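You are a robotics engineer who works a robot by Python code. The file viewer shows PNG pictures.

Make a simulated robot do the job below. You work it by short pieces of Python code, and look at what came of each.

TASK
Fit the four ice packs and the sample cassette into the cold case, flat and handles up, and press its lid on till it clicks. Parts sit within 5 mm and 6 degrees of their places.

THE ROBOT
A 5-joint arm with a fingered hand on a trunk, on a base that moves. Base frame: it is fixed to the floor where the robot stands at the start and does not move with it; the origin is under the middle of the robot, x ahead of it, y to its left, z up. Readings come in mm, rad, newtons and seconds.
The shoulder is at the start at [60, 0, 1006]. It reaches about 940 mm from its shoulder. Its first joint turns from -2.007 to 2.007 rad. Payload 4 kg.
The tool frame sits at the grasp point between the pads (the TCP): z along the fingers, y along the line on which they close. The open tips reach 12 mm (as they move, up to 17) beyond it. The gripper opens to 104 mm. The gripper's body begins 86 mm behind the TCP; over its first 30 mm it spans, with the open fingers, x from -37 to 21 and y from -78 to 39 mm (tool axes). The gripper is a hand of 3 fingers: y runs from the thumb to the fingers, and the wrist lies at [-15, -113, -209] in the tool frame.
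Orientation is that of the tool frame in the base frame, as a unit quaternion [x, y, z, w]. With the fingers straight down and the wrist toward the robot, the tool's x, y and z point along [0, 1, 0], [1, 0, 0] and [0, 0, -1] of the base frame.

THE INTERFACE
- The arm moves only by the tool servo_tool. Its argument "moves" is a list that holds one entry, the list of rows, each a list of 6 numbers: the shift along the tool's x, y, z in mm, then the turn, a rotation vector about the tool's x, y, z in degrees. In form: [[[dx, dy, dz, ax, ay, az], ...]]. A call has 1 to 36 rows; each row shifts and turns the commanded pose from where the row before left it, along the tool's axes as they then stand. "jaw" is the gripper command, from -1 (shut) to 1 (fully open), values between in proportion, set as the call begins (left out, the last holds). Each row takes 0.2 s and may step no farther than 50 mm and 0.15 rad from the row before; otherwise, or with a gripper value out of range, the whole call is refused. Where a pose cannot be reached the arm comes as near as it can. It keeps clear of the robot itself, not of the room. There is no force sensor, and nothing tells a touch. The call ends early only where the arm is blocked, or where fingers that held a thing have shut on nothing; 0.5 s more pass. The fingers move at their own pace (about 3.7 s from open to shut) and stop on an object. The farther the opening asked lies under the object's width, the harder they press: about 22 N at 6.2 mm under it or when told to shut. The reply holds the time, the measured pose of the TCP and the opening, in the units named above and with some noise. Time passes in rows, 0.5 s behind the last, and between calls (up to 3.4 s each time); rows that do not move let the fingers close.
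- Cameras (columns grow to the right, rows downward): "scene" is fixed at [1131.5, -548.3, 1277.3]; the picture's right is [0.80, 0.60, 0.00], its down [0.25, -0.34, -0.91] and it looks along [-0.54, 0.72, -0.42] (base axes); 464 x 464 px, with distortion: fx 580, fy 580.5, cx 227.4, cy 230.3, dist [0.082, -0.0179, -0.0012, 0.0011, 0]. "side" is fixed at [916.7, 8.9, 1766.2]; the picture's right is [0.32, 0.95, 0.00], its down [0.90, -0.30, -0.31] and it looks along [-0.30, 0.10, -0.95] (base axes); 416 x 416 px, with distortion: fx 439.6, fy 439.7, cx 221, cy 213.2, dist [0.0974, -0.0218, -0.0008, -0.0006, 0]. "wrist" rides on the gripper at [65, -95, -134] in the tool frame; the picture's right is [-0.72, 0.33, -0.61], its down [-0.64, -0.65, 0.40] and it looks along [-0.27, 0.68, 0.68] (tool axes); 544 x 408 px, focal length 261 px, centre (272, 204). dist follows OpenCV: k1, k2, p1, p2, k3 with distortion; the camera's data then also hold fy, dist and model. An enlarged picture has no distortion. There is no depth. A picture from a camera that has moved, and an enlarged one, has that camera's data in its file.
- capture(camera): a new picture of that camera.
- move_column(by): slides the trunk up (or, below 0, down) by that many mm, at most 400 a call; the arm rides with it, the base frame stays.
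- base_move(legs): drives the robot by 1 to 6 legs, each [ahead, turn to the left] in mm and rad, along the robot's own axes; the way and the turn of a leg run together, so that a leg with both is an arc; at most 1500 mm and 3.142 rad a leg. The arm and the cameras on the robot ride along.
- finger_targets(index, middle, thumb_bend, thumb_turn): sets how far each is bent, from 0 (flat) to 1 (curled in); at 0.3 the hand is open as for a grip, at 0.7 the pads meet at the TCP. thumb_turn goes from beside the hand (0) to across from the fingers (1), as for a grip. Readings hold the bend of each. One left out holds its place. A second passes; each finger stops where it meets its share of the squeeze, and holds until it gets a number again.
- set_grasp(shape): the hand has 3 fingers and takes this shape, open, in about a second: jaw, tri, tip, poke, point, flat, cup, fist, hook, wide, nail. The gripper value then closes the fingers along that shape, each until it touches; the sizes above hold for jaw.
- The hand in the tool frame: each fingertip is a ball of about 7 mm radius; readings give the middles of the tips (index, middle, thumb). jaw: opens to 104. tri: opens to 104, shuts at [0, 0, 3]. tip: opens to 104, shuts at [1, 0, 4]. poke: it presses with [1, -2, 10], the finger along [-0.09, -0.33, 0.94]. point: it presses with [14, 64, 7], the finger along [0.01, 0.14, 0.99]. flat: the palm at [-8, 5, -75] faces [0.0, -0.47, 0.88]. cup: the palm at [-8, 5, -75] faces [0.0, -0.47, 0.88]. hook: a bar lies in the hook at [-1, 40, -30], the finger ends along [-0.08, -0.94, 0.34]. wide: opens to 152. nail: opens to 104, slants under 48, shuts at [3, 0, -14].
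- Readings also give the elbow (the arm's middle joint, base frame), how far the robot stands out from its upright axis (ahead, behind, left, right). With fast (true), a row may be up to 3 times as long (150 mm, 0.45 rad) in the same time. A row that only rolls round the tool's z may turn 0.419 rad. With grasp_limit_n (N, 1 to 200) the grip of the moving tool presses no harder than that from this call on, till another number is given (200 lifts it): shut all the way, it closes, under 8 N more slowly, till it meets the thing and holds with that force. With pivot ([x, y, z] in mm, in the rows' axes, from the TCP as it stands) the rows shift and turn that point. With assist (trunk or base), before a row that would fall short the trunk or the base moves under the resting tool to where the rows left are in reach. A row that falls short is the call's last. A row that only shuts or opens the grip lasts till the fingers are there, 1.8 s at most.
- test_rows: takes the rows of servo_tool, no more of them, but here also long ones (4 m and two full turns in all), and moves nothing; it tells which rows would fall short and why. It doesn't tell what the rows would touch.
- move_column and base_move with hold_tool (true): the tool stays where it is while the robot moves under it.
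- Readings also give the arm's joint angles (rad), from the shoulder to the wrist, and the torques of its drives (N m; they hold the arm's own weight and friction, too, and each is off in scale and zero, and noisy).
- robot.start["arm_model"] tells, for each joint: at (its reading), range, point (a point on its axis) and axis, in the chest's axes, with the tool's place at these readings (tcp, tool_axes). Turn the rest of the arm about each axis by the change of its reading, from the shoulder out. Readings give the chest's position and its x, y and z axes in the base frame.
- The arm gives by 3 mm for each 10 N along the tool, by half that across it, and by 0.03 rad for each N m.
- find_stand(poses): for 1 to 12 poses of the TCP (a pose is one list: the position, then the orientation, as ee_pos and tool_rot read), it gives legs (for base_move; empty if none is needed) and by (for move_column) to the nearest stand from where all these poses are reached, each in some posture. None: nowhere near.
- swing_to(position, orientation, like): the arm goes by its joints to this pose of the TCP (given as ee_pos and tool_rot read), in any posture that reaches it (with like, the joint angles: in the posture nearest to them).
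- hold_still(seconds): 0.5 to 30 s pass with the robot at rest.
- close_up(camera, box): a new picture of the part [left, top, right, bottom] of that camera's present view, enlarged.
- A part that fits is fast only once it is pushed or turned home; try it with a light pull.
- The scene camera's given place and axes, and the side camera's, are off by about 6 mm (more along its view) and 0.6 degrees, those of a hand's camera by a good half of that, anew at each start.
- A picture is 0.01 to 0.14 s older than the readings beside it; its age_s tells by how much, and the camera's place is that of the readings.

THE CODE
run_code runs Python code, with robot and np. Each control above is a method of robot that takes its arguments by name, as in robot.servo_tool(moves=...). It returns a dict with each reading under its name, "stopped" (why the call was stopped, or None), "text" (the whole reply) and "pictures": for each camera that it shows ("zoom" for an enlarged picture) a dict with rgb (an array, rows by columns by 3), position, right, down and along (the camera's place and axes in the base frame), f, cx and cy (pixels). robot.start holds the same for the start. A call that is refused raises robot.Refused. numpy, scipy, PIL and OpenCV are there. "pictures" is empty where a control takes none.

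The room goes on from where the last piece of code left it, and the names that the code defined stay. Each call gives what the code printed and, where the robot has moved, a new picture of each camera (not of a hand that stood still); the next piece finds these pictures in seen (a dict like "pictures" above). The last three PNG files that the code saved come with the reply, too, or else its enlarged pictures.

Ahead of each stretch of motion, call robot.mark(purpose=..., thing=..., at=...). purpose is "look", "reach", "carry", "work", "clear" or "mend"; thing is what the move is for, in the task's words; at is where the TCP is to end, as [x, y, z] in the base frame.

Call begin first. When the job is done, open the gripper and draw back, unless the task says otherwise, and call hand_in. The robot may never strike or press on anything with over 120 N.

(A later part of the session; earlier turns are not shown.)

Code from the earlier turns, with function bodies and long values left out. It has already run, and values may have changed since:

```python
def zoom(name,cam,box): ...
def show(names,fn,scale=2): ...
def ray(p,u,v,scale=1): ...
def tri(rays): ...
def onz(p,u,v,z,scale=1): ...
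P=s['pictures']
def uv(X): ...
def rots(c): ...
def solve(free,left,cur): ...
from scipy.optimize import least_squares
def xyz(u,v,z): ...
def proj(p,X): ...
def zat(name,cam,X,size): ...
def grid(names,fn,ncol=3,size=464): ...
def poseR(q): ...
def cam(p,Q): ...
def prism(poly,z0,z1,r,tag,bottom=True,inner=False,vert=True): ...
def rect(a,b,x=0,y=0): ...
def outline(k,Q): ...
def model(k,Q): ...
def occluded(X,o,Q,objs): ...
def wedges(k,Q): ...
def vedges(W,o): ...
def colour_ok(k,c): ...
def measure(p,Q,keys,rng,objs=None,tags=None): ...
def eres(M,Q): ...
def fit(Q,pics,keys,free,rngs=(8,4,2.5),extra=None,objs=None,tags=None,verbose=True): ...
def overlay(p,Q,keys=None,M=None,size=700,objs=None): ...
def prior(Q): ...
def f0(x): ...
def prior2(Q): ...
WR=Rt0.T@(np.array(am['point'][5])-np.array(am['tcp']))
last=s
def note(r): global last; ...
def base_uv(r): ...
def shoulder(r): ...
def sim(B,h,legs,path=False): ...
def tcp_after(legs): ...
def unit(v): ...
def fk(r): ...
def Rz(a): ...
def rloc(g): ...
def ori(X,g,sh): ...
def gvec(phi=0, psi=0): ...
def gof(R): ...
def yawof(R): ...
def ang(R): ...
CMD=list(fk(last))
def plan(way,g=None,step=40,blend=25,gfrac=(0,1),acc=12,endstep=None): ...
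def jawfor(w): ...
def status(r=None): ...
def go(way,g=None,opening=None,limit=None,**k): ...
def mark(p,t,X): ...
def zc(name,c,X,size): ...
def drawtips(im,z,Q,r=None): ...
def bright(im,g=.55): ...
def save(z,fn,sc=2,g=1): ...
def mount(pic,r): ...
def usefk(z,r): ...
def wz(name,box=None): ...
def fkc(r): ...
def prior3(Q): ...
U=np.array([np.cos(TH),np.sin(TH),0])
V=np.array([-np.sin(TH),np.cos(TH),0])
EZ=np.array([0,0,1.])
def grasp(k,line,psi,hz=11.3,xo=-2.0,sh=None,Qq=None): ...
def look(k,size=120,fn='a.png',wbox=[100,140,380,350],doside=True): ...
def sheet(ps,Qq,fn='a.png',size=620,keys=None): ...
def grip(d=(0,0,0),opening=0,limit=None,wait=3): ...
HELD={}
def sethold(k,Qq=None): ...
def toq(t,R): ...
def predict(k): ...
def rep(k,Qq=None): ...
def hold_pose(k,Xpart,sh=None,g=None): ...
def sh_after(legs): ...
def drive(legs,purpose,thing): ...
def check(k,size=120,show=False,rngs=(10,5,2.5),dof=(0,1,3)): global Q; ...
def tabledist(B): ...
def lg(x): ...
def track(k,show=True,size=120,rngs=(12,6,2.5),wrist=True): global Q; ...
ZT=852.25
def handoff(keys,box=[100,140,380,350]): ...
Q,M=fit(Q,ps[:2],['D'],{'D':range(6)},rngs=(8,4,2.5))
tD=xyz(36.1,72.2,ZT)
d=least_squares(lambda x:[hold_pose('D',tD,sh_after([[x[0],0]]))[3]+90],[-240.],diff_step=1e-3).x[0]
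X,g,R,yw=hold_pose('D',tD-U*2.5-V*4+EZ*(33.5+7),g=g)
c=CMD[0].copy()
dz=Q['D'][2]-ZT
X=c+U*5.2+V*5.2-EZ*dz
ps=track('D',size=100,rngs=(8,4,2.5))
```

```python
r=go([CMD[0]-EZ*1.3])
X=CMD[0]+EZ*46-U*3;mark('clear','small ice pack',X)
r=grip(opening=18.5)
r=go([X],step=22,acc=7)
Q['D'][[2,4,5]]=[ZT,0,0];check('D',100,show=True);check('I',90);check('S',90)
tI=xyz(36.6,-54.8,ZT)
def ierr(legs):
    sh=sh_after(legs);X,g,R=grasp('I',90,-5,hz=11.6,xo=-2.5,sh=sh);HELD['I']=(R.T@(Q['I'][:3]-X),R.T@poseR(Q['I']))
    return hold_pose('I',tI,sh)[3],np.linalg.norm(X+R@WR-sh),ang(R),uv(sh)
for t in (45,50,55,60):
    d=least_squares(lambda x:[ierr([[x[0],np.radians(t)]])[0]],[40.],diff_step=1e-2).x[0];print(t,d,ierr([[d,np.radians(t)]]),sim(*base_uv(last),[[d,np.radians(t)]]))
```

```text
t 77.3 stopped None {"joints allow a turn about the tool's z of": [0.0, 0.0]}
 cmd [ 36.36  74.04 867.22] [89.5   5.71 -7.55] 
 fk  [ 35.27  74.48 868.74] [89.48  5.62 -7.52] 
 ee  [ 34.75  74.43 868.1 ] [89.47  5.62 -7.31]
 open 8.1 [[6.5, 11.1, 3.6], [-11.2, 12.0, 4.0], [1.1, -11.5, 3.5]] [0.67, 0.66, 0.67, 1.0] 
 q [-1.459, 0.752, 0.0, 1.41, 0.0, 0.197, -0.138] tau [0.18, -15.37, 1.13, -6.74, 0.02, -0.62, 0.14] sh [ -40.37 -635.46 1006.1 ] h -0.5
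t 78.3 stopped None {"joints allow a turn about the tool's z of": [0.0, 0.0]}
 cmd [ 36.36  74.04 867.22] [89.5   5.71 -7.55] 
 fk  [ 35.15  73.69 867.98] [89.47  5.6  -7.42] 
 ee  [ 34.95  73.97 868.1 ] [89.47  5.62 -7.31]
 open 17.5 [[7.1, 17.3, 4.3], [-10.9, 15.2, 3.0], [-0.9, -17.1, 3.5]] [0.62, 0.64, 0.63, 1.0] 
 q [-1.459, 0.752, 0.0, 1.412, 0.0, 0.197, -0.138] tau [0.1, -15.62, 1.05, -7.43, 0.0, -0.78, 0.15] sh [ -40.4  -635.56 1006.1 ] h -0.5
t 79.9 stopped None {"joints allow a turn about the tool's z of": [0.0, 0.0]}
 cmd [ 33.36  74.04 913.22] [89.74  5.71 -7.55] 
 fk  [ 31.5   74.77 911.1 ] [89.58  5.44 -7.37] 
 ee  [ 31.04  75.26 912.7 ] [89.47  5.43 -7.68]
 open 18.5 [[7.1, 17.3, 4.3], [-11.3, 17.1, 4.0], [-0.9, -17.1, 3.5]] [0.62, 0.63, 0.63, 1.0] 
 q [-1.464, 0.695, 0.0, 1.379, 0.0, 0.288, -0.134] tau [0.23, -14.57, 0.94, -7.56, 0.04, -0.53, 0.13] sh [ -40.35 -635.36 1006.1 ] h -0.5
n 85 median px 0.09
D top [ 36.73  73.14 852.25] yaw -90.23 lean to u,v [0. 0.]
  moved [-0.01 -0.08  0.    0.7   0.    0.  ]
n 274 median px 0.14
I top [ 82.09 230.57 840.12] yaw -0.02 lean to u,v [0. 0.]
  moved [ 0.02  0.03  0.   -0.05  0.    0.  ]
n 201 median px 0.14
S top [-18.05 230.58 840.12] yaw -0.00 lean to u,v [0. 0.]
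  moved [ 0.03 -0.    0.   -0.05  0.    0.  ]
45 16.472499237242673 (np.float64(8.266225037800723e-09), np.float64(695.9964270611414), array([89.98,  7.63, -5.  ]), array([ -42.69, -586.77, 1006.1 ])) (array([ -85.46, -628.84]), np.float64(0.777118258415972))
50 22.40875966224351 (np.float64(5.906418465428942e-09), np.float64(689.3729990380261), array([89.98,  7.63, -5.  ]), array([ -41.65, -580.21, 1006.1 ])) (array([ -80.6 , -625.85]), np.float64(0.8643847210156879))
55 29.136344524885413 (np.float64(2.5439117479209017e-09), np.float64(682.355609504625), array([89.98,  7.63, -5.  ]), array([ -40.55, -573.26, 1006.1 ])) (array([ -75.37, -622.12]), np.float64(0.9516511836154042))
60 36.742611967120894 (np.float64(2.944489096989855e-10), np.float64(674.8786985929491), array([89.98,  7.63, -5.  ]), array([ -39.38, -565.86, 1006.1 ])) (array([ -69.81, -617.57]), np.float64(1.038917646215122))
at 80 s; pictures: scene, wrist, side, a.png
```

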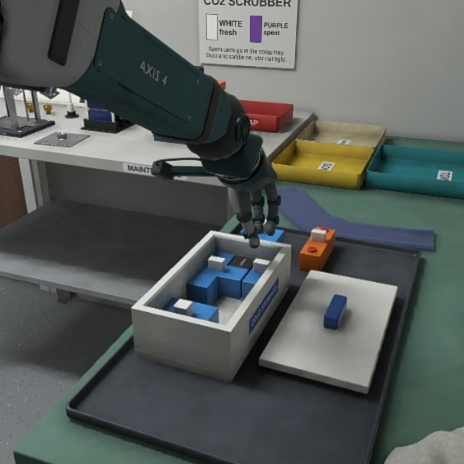

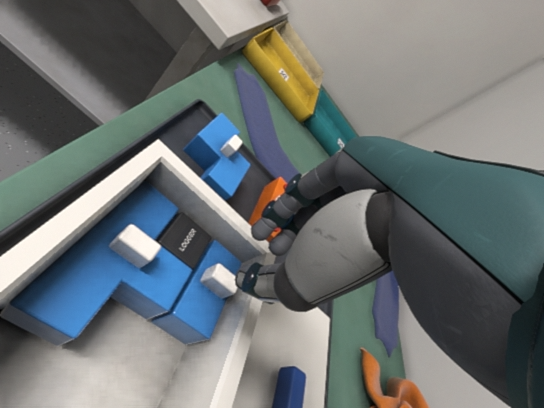

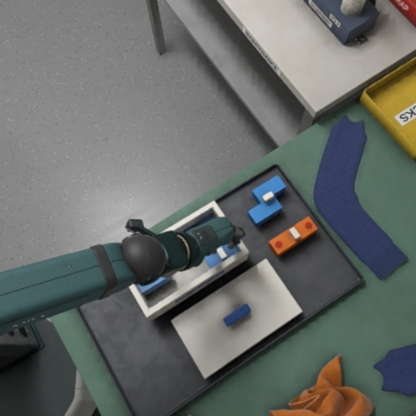

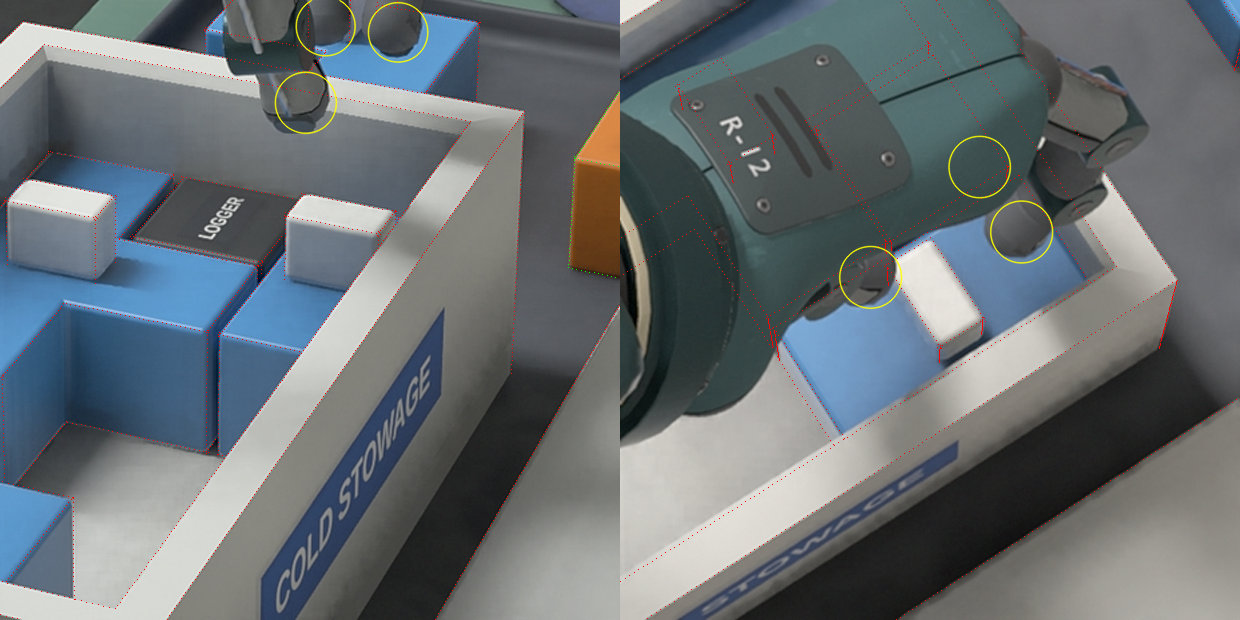

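```python
legs=[[36.7,float(np.radians(60))]]
mark('reach','sample cassette',CMD[0])
r=note(robot.base_move(legs=legs,hold_tool=True));print(r['text']);CMD[:]=fk(r);status();print(base_uv(r));print(ierr([[0,0]]))
```

```text
t: 88.9
ee_pos: [717.7, 75.8, 912.6]
tool_rot: [-0.111, 0.99, 0.071, 0.043]
opening: 18.5
shape: jaw
bend: [0.62, 0.63, 0.63, 1.0]
fingertips: [[7.1, 17.3, 4.3], [-11.3, 17.1, 4.0], [-0.9, -17.1, 3.5]]
joint angles: [-0.407, 0.508, 0.0, 1.695, 0.0, 0.157, -0.145]
joint torques: [0.06, -12.67, 1.16, -7.02, 0.04, -0.51, 0.1]
elbow: [776.3, -369.9, 1282.9]
trunk travel left (down, up): [-519.0, 471.0]
robot x, y, heading: [784.4, -618.1, 1.278]
stands out: [702.0, 286.0, 326.0, 326.0]
chest position: [783.1, -622.3, 1006.9]
chest axes: [[0.2889, 0.9573, -0.0001], [-0.9573, 0.2889, -0.0001], [-0.0001, 0.0002, 1.0]]
t 88.9 stopped None {}
 cmd [ 35.77  74.08 912.63] [89.07  5.89 -7.44] 
 fk  [ 35.77  74.08 912.63] [89.07  5.89 -7.44] 
 ee  [ 36.16  74.69 912.6 ] [89.04  5.85 -7.53]
 open 18.5 [[7.1, 17.3, 4.3], [-11.3, 17.1, 4.0], [-0.9, -17.1, 3.5]] [0.62, 0.63, 0.63, 1.0] 
 q [-0.407, 0.508, 0.0, 1.695, 0.0, 0.157, -0.145] tau [0.06, -12.67, 1.16, -7.02, 0.04, -0.51, 0.1] sh [ -40.15 -566.77 1006.89] h 59.1
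(array([ -70.99, -618.23]), np.float64(1.0308701019054605))
(np.float64(-0.022854931049788973), np.float64(675.8144662579136), array([89.98,  7.66, -5.  ]), array([ -40.15, -566.76, 1006.9 ]))
at 89 s; pictures: scene, wrist, side
```

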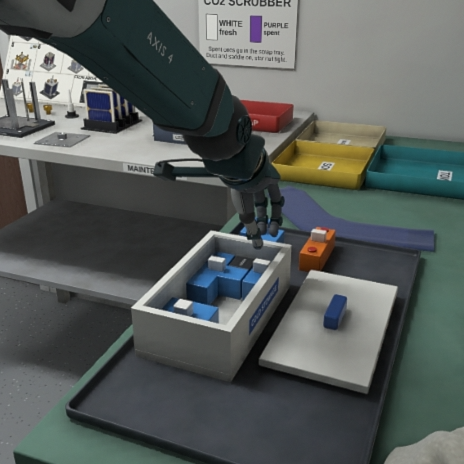

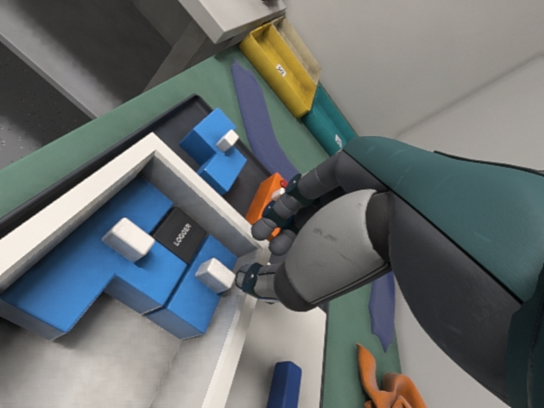

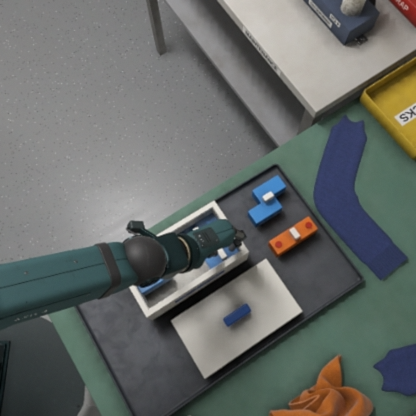

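```python
check('I',90)
X,g,R=grasp('I',90,-5,hz=11.6,xo=-2.5);print(uv(X),ang(R))
way=[X+EZ*56,X+EZ*24]
rows,end=plan(way+[X],g,blend=22,step=30);t=robot.test_rows(moves=[rows])['text'];print(t)
if t.startswith('every'):
    mark('reach','sample cassette',X)
    r=go(way,g,opening=25,blend=22,step=30,acc=8)
    check('I',90)
    ps=look('I',100);off,z=handoff(['I']);sheet(ps,Q)
```

```text
n 274 median px 0.13
I top [ 82.08 230.57 840.12] yaw -0.02 lean to u,v [0. 0.]
  moved [-0.  0.  0. -0.  0.  0.]
[ 79.1  230.28 855.14] [89.98  7.66 -5.  ]
every row is in reach
fingertips at the last pose, as now bent (base frame): [[711.0, 254.0, 851.0], [728.0, 258.0, 853.0], [726.0, 222.0, 850.0]]
t 91.3 stopped None {"joints allow a turn about the tool's z of": [0.0, 0.0]}
 cmd [ 79.1  230.28 879.14] [89.98  7.66 -5.  ] 
 fk  [ 81.39 230.83 879.95] [90.06  7.84 -4.97] 
 ee  [ 80.62 231.89 879.  ] [90.15  7.91 -4.92]
 open 23.9 [[6.4, 19.5, 3.5], [-10.2, 19.8, 3.4], [-0.9, -19.7, 3.3]] [0.6, 0.6, 0.61, 1.0] 
 q [-0.38, 1.117, 0.0, 0.681, 0.0, 0.6, -0.202] tau [-0.23, -18.09, 1.07, -7.86, 0.02, -0.6, 0.18] sh [ -40.14 -566.88 1006.89] h 59.0
n 189 median px 0.14
I top [ 82.12 230.55 840.12] yaw -0.03 lean to u,v [0. 0.]
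  moved [ 0.04 -0.01  0.   -0.01  0.    0.  ]
n 109 median px 0.08
hand off -1.043568075453229 -0.9356361780235146 -0.18493061854394455
at 91 s; pictures: scene, wrist, side, a.png
```

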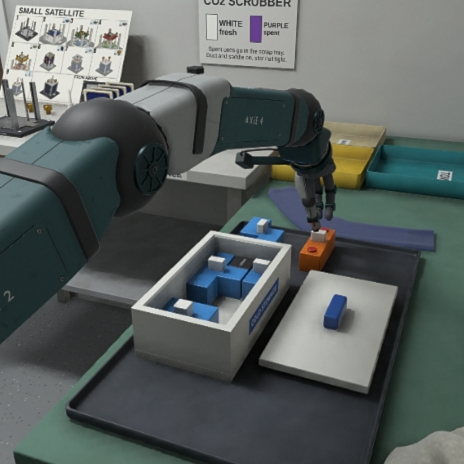

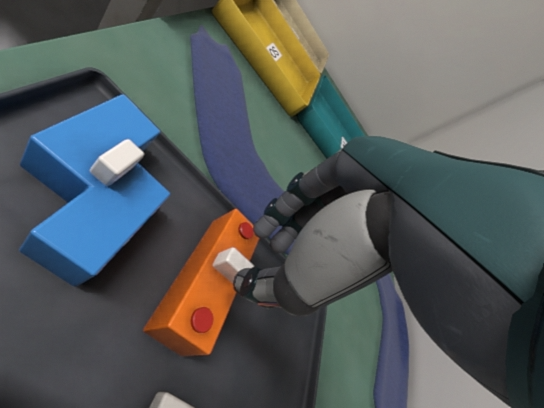

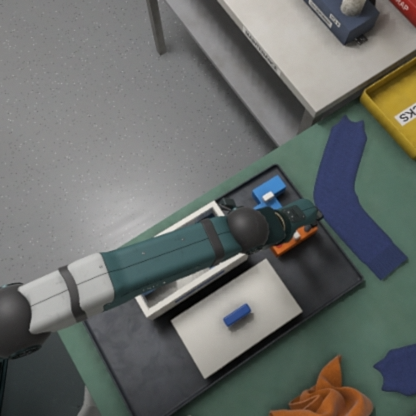

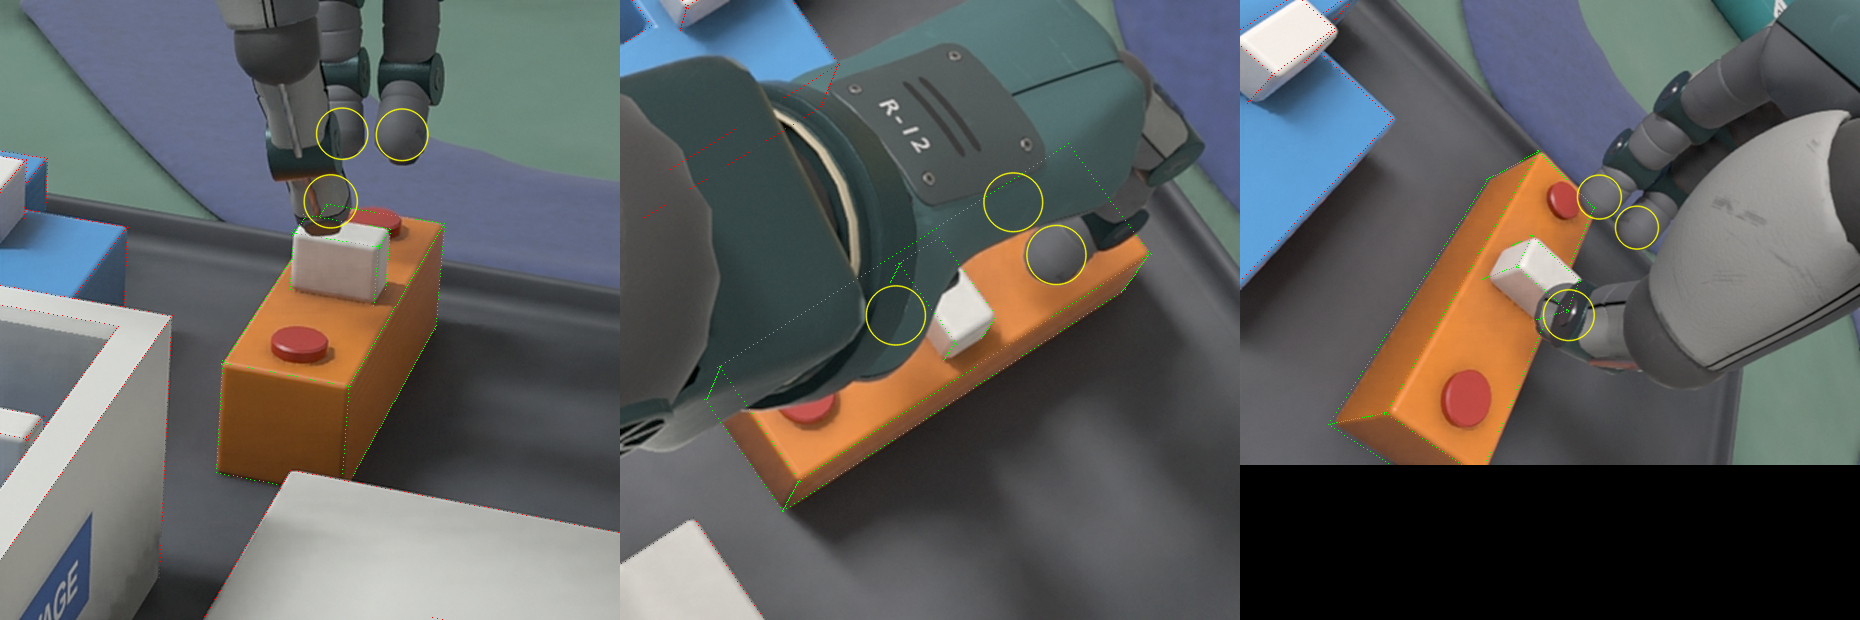

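```python
r=go([X-U*.6+V*.6-EZ*.5],step=14,acc=6,endstep=4)
r=grip(limit=9)
ps=look('I',100);Q,M=fit(Q,ps[:2],['I'],{'I':range(6)},rngs=(8,4,2.5));rep('I');sethold('I')
X,g,R,yw=hold_pose('I',tI-U*4.5+V*5+EZ*(33.5+8));print(yw)
way=[CMD[0]+EZ*92-V*12,np.r_[X[:2],945],X]
rows,end=plan(way,g,blend=14,step=32,acc=7,endstep=3);t=robot.test_rows(moves=[rows])['text'];print(t)
if 5<last['opening']<15 and abs(yw)<2.5 and t.startswith('every'):
    mark('carry','sample cassette',X-EZ*41)
    r=go(way,g,blend=14,step=32,acc=7,endstep=3)
    ps=track('I',size=120)
```

```text
t 93.1 stopped None {"joints allow a turn about the tool's z of": [0.0, 0.0]}
 cmd [ 78.5  230.88 854.64] [90.03  7.66 -5.  ] 
 fk  [ 79.42 229.59 854.17] [90.12  7.78 -4.87] 
 ee  [ 79.18 230.71 853.4 ] [90.16  7.92 -5.03]
 open 24.3 [[6.4, 19.5, 3.5], [-10.2, 19.8, 3.4], [-0.9, -19.7, 3.3]] [0.6, 0.6, 0.61, 1.0] 
 q [-0.382, 1.134, 0.0, 0.721, 0.0, 0.545, -0.201] tau [0.05, -17.64, 1.01, -7.32, 0.03, -0.46, 0.14] sh [ -40.24 -566.85 1006.9 ] h 59.0
t 94.6 stopped None {"joints allow a turn about the tool's z of": [0.0, 0.0]}
 cmd [ 78.5  230.88 854.64] [90.03  7.66 -5.  ] 
 fk  [ 79.49 230.02 852.87] [90.12  7.78 -4.87] 
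 ee  [ 78.8  231.22 853.1 ] [90.16  7.92 -5.03]
 open 8.6 [[5.6, 9.7, 3.7], [-11.3, 11.1, 4.9], [-0.3, -13.0, 3.3]] [0.67, 0.67, 0.66, 1.0] 
 q [-0.382, 1.138, 0.0, 0.717, 0.0, 0.545, -0.201] tau [0.1, -17.79, 1.02, -7.4, 0.01, -0.51, 0.13] sh [ -40.24 -566.85 1006.9 ] h 59.0
n 163 median px 0.15
I top [ 82.04 229.37 840.13] yaw 0.11 lean to u,v [-0.27  0.05]
in tool [-0.81 -1.73 12.87] lean [ 7.51 -4.92]
0.34261812721840457
every row is in reach
fingertips at the last pose, as now bent (base frame): [[734.0, -36.0, 902.0], [750.0, -31.0, 904.0], [745.0, -57.0, 901.0]]
t 98.9 stopped None {"joints allow a turn about the tool's z of": [0.0, 0.0]}
 cmd [ 29.61 -49.17 906.51] [90.33  7.51 -4.92] 
 fk  [ 28.88 -47.88 906.97] [90.35  7.43 -4.91] 
 ee  [ 31.47 -46.23 905.7 ] [90.47  7.45 -4.84]
 open 8.9 [[5.6, 9.7, 3.7], [-10.9, 10.1, 4.0], [1.3, -12.9, 3.3]] [0.67, 0.67, 0.66, 1.0] 
 q [-0.393, 0.23, 0.0, 2.121, 0.0, 0.049, -0.192] tau [0.05, -9.6, 1.01, -6.32, 0.04, -0.62, 0.16] sh [ -40.19 -566.66 1006.89] h 59.0
I top [ 31.36 -48.51 894.21] yaw 0.36 lean to u,v [0.08 0.01]
n 195 median px 0.14
 fx [-0.11  0.95 -0.75 -0.03 -0.03 -0.03] [('scene', 61), ('side', 45), ('wrist', 89)]
I top [ 32.38 -49.35 893.07] yaw 0.13 lean to u,v [-0.21 -0.13]
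in tool [-1.68 -2.68 14.05] lean [ 7.22 -4.78]
at 99 s; pictures: scene, wrist, side, a.png
```

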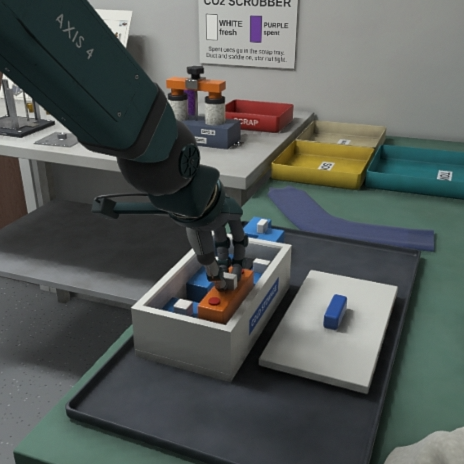

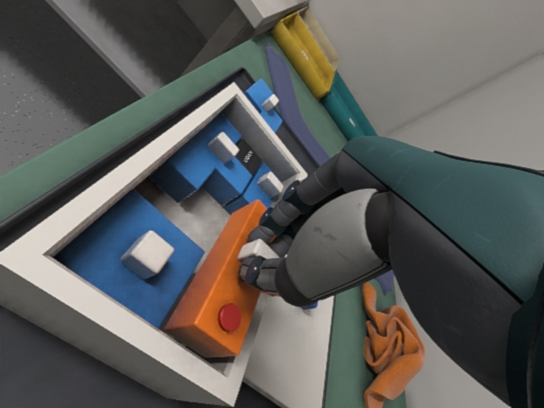

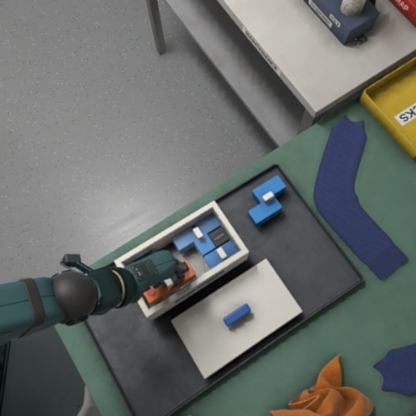

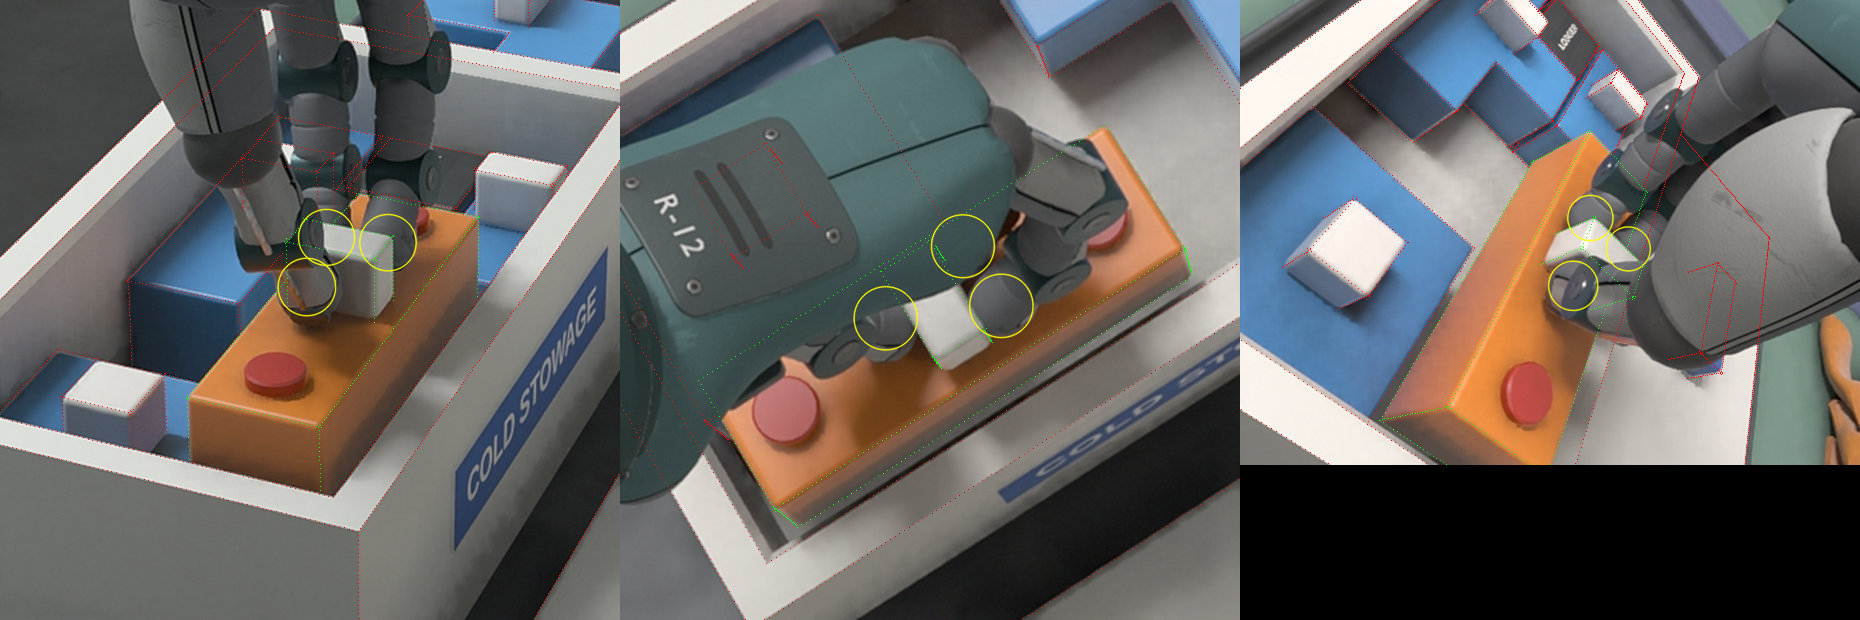

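```python
c=CMD[0].copy();dz=Q['I'][2]-ZT
X=c+U*5.0-V*6.6-EZ*(dz+.3)
r=go([c+U*4.2-EZ*1.5,c+U*4.4-V*2-EZ*(dz-4),X],blend=2.5,step=9,acc=3,endstep=2)
ps=track('I',size=110,rngs=(8,4,2.5))
```

```text
t 101.1 stopped None {"joints allow a turn about the tool's z of": [0.0, 0.0]}
 cmd [ 34.61 -55.77 865.38] [89.68  7.51 -4.92] 
 fk  [ 34.66 -54.27 866.53] [89.75  7.58 -5.01] 
 ee  [ 35.32 -53.49 865.5 ] [89.67  7.65 -4.97]
 open 8.7 [[5.6, 9.7, 3.7], [-11.7, 11.3, 3.8], [1.3, -12.9, 3.3]] [0.67, 0.67, 0.66, 1.0] 
 q [-0.38, 0.302, 0.0, 2.169, 0.0, -0.073, -0.195] tau [0.33, -9.64, 0.94, -4.47, 0.02, -0.29, 0.12] sh [ -40.32 -566.73 1006.89] h 59.0
I top [ 38.17 -55.75 852.64] yaw -0.48 lean to u,v [-0.35 -0.23]
n 96 median px 0.20
 fx [-0.67  0.6  -0.4  -0.01 -0.03 -0.01] [('scene', 22), ('side', 37), ('wrist', 37)]
I top [ 37.27 -55.39 852.46] yaw -0.18 lean to u,v [ 1.07 -0.21]
in tool [-0.76 -2.33 14.14] lean [ 8.65 -4.8 ]
at 101 s; pictures: scene, wrist, side, a.png
```

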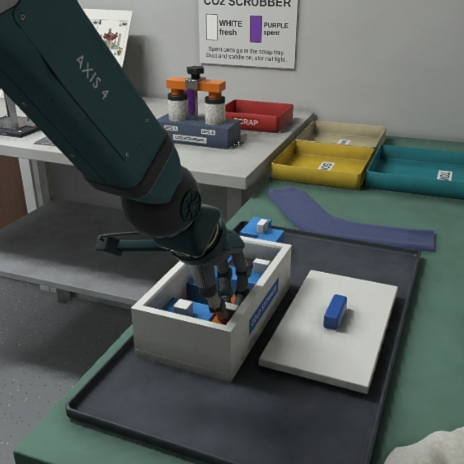

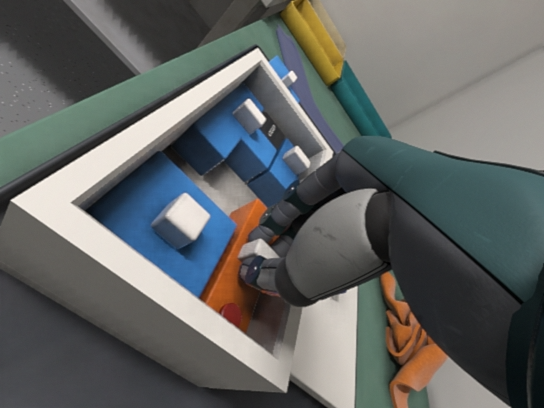

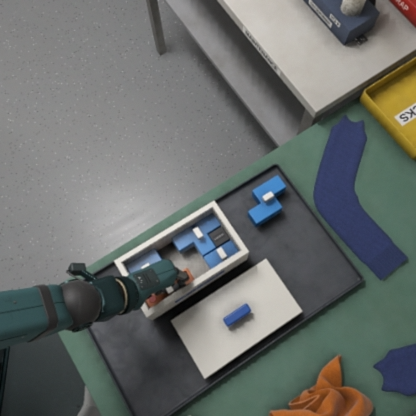

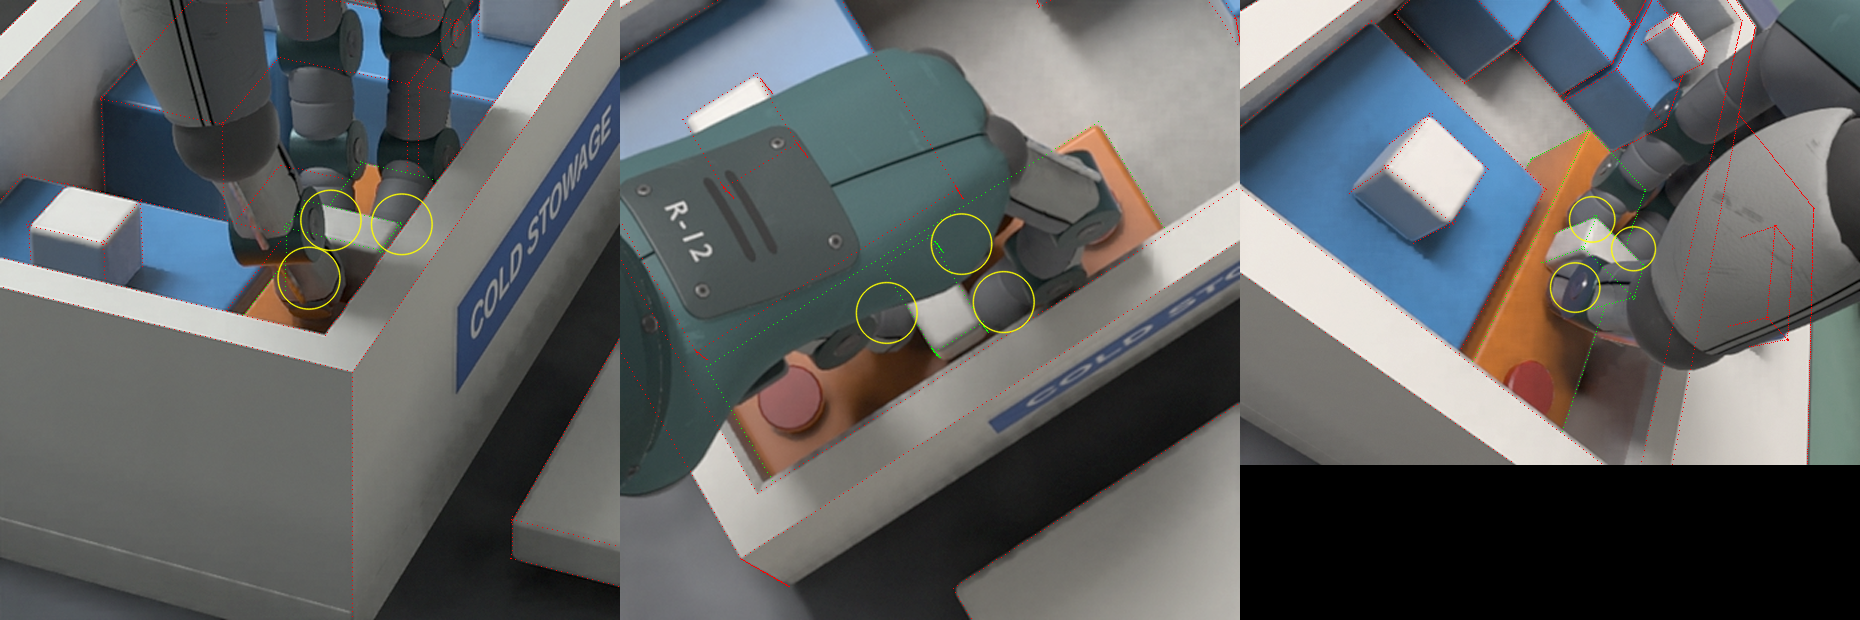

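```python
mark('clear','sample cassette',CMD[0]+EZ*46)
r=grip(opening=22)
X,g,R=grasp('S',90,-2.5,hz=11.6,xo=-2.7);print(uv(X),ang(R))
way=[CMD[0]+EZ*50-U*3,X+EZ*58,X+EZ*24]
rows,end=plan(way+[X],g,blend=20,step=32,acc=8,gfrac=(.15,.85));t=robot.test_rows(moves=[rows])['text'];print(t)
if t.startswith('every'):
    mark('reach','S-shaped ice pack',X)
    r=go(way,g,opening=37,blend=20,step=32,acc=8,gfrac=(.15,.85))
    Q['I'][[2,4,5]]=[ZT,0,0];check('I',110);check('S',90)
    ps=look('S',100);off,z=handoff(['S']);sheet(ps,Q)
```

```text
t 102.2 stopped None {"joints allow a turn about the tool's z of": [0.0, 0.0]}
 cmd [ 34.61 -55.77 865.38] [89.68  7.51 -4.92] 
 fk  [ 35.47 -54.69 866.51] [89.67  7.56 -4.96] 
 ee  [ 35.61 -54.38 866.1 ] [89.67  7.65 -4.97]
 open 22.8 [[5.4, 19.0, 3.5], [-11.7, 18.2, 4.5], [-0.5, -19.1, 2.5]] [0.61, 0.61, 0.61, 1.0] 
 q [-0.379, 0.302, 0.0, 2.169, 0.0, -0.072, -0.195] tau [0.18, -9.39, 0.99, -5.37, 0.03, -0.48, 0.17] sh [ -40.14 -566.89 1006.9 ] h 59.0
[-20.87 230.42 855.43] [90.    1.86 -2.5 ]
every row is in reach
fingertips at the last pose, as now bent (base frame): [[614.0, 232.0, 851.0], [631.0, 236.0, 852.0], [629.0, 196.0, 851.0]]
t 105.6 stopped None {"joints allow a turn about the tool's z of": [0.0, 0.0]}
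 cmd [-20.87 230.42 879.43] [90.    1.86 -2.5 ] 
 fk  [-18.68 230.49 878.91] [89.75  1.8  -2.7 ] 
 ee  [-18.61 230.19 878.4 ] [89.92  1.72 -2.68]
 open 37.1 [[6.6, 24.5, 4.6], [-11.3, 26.1, 4.7], [-0.3, -26.8, 2.0]] [0.56, 0.56, 0.55, 1.0] 
 q [-0.497, 1.11, 0.0, 0.682, 0.0, 0.656, -0.049] tau [0.17, -18.45, 1.0, -7.43, 0.02, -0.55, 0.16] sh [ -40.21 -566.76 1006.89] h 59.0
n 149 median px 0.24
I top [ 36.78 -55.29 852.25] yaw -0.08 lean to u,v [0. 0.]
  moved [-0.5  -0.02  0.    0.1   0.    0.  ]
n 176 median px 0.13
S top [-18.06 230.59 840.12] yaw 0.01 lean to u,v [0. 0.]
  moved [-0.01  0.01  0.    0.01  0.    0.  ]
n 122 median px 0.12
hand off -1.3724013296847004 -1.4237796903868682 0.006546513835473888
at 106 s; pictures: scene, wrist, side, a.png
```

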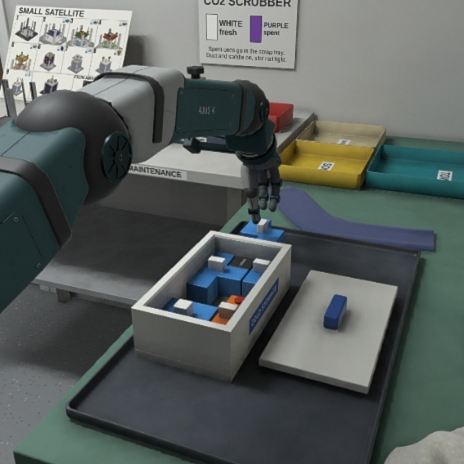

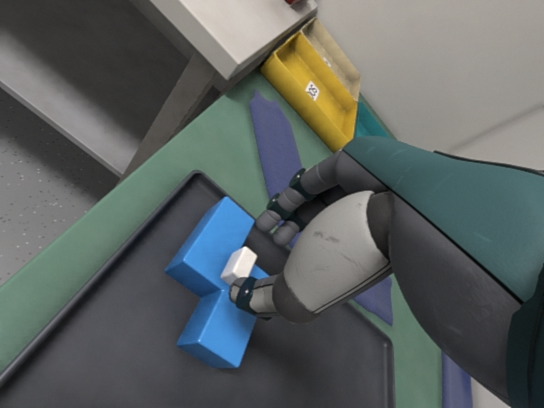

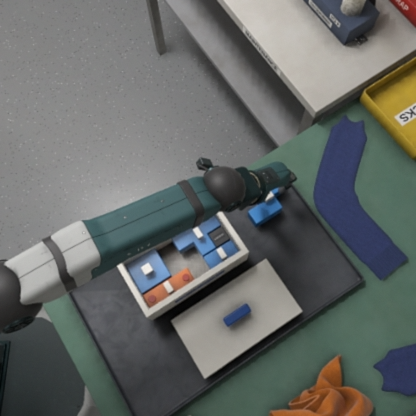

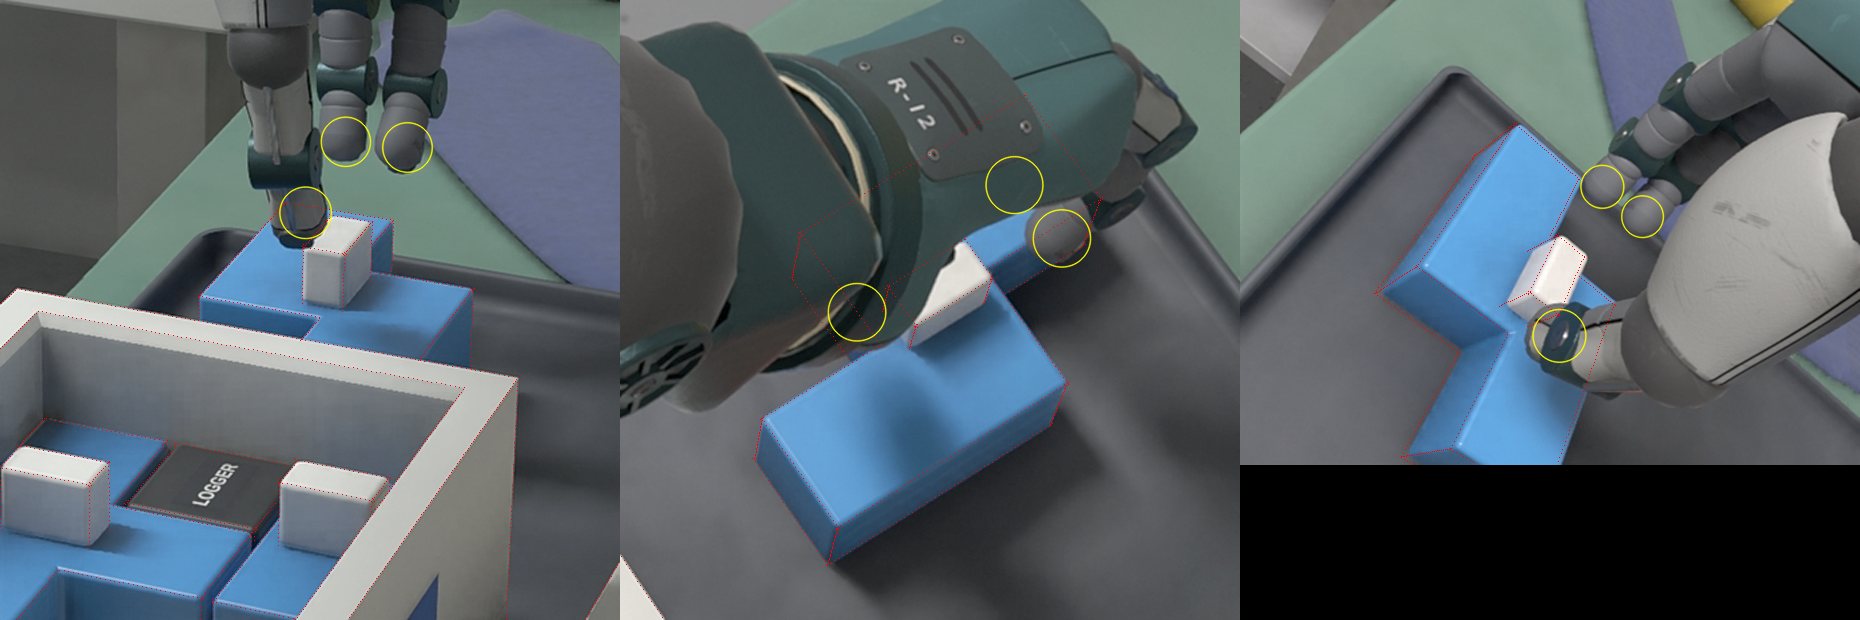

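```python
r=go([X+V*1.6+EZ*.6],step=14,acc=6,endstep=4)
off,z=handoff(['S']);p,R=fk(last);hh=R.T@(Q['S'][:3]+EZ*11.3-p-off);print('handle in tool',hh)
if abs(hh[0]+2.5)<1.3:
    r=grip(limit=10)
ps=look('S',100);Q,M=fit(Q,ps[:2],['S'],{'S':range(6)},rngs=(8,4,2.5));rep('S');sethold('S');sheet(ps,Q)
```

```text
t 106.9 stopped None {"joints allow a turn about the tool's z of": [0.0, 0.0]}
 cmd [-20.87 232.02 856.03] [90.    1.86 -2.5 ] 
 fk  [-20.18 232.63 855.53] [89.86  1.8  -2.64] 
 ee  [-19.33 233.46 854.7 ] [89.81  1.71 -2.68]
 open 37.1 [[6.6, 24.5, 4.6], [-11.3, 26.1, 4.7], [-0.3, -26.8, 2.0]] [0.56, 0.56, 0.55, 1.0] 
 q [-0.499, 1.145, 0.0, 0.681, 0.0, 0.623, -0.049] tau [-0.08, -17.95, 1.1, -7.82, 0.05, -0.46, 0.2] sh [ -40.21 -566.76 1006.89] h 59.0
n 117 median px 0.03
hand off -0.43973608505686473 -0.7662489019586493 0.3871109545186755
handle in tool [-2.42 -1.47  4.51]
t 108.5 stopped None {"joints allow a turn about the tool's z of": [0.0, 0.0]}
 cmd [-20.87 232.02 856.03] [90.    1.86 -2.5 ] 
 fk  [-20.18 232.68 856.69] [89.86  1.8  -2.7 ] 
 ee  [-19.6  233.22 854.5 ] [89.81  1.71 -2.68]
 open 19.8 [[6.3, 14.0, 3.6], [-10.9, 14.4, 4.0], [-0.4, -20.2, 3.2]] [0.65, 0.64, 0.6, 1.0] 
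 q [-0.499, 1.143, 0.0, 0.682, 0.0, 0.623, -0.049] tau [0.28, -18.36, 0.97, -8.01, 0.03, -0.62, 0.15] sh [ -40.21 -566.76 1006.89] h 59.0
n 124 median px 0.14
S top [-18.29 229.81 840.12] yaw -1.05 lean to u,v [-0.01 -0.04]
in tool [-1.38 -3.65 16.47] lean [ 1.8  -2.66]
at 109 s; pictures: scene, wrist, side, a.png
```

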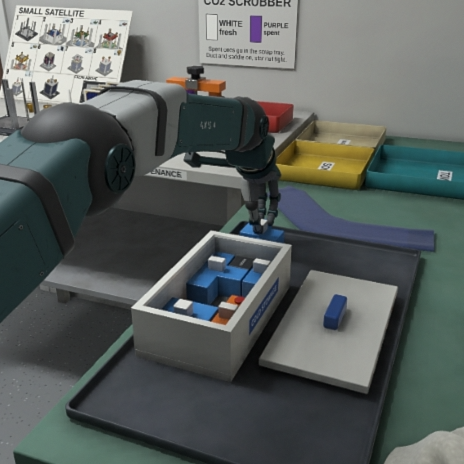

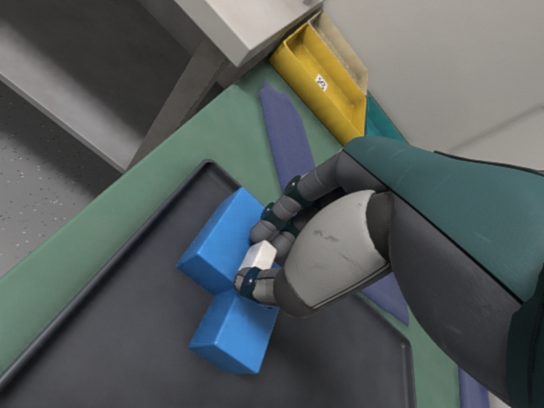

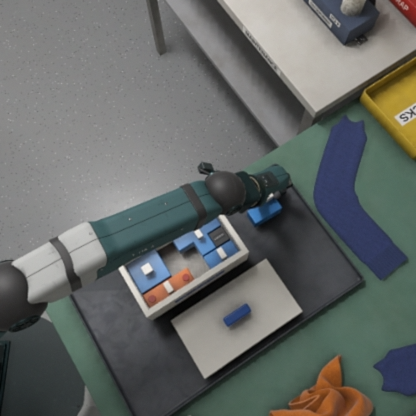

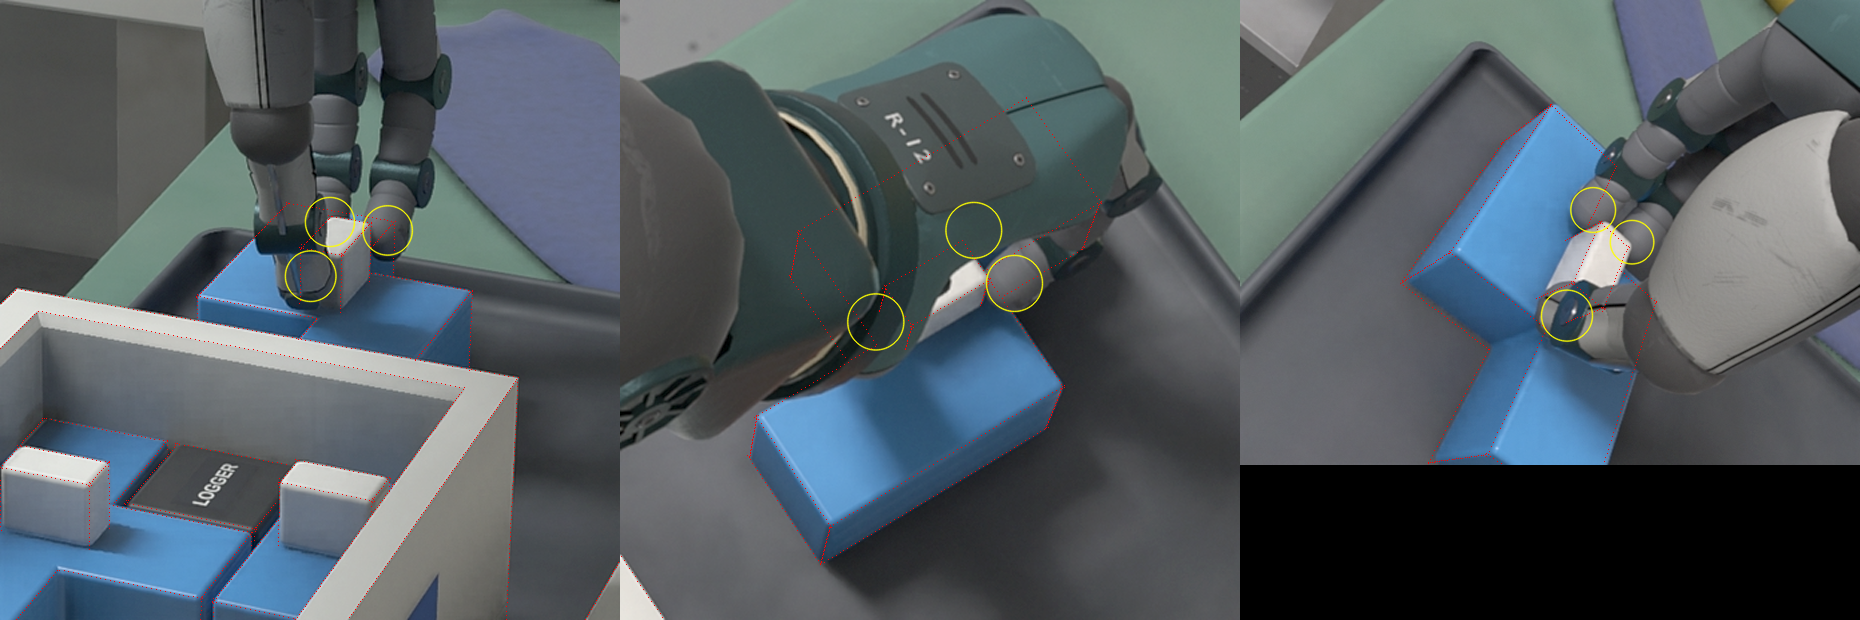

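```python
X=xyz(-24,-128,950);way=[CMD[0]+EZ*92-V*15,X]
rows,end=plan(way,None,blend=14,step=30,acc=6);t=robot.test_rows(moves=[rows])['text'];print(t)
if t.startswith('every'):
    mark('carry','S-shaped ice pack',X)
    r=go(way,None,blend=14,step=30,acc=6)
    ps=track('S',size=130)
```

```text
every row is in reach
fingertips at the last pose, as now bent (base frame): [[700.0, -121.0, 945.0], [717.0, -118.0, 946.0], [713.0, -153.0, 945.0]]
t 112.9 stopped None {"joints allow a turn about the tool's z of": [0.0, 0.0]}
 cmd [ -24. -128.  950.] [88.49  1.86 -2.5 ] 
 fk  [ -24.47 -128.02  948.87] [88.63  1.91 -2.76] 
 ee  [ -23.9  -127.67  947.9 ] [88.77  1.93 -2.78]
 open 14.2 [[6.3, 8.7, 3.0], [-11.3, 14.8, 4.5], [1.1, -17.2, 3.2]] [0.7, 0.63, 0.63, 1.0] 
 q [-0.475, -0.058, 0.0, 2.313, 0.0, 0.192, -0.052] tau [0.27, -6.5, 0.99, -7.6, 0.03, -0.57, 0.13] sh [ -40.14 -566.88 1006.9 ] h 59.0
S top [ -22.61 -130.91  932.3 ] yaw -2.29 lean to u,v [-0.12 -0.1 ]
n 376 median px 0.13
 fx [-0.47  0.53 -0.96 -0.02 -0.03 -0.  ] [('scene', 158), ('side', 122), ('wrist', 96)]
S top [ -21.19 -129.36  932.35] yaw -12.90 lean to u,v [1.36 2.  ]
in tool [-2.76 -2.06 16.53] lean [ 3.23 -4.8 ]
at 113 s; pictures: scene, wrist, side, a.png
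```

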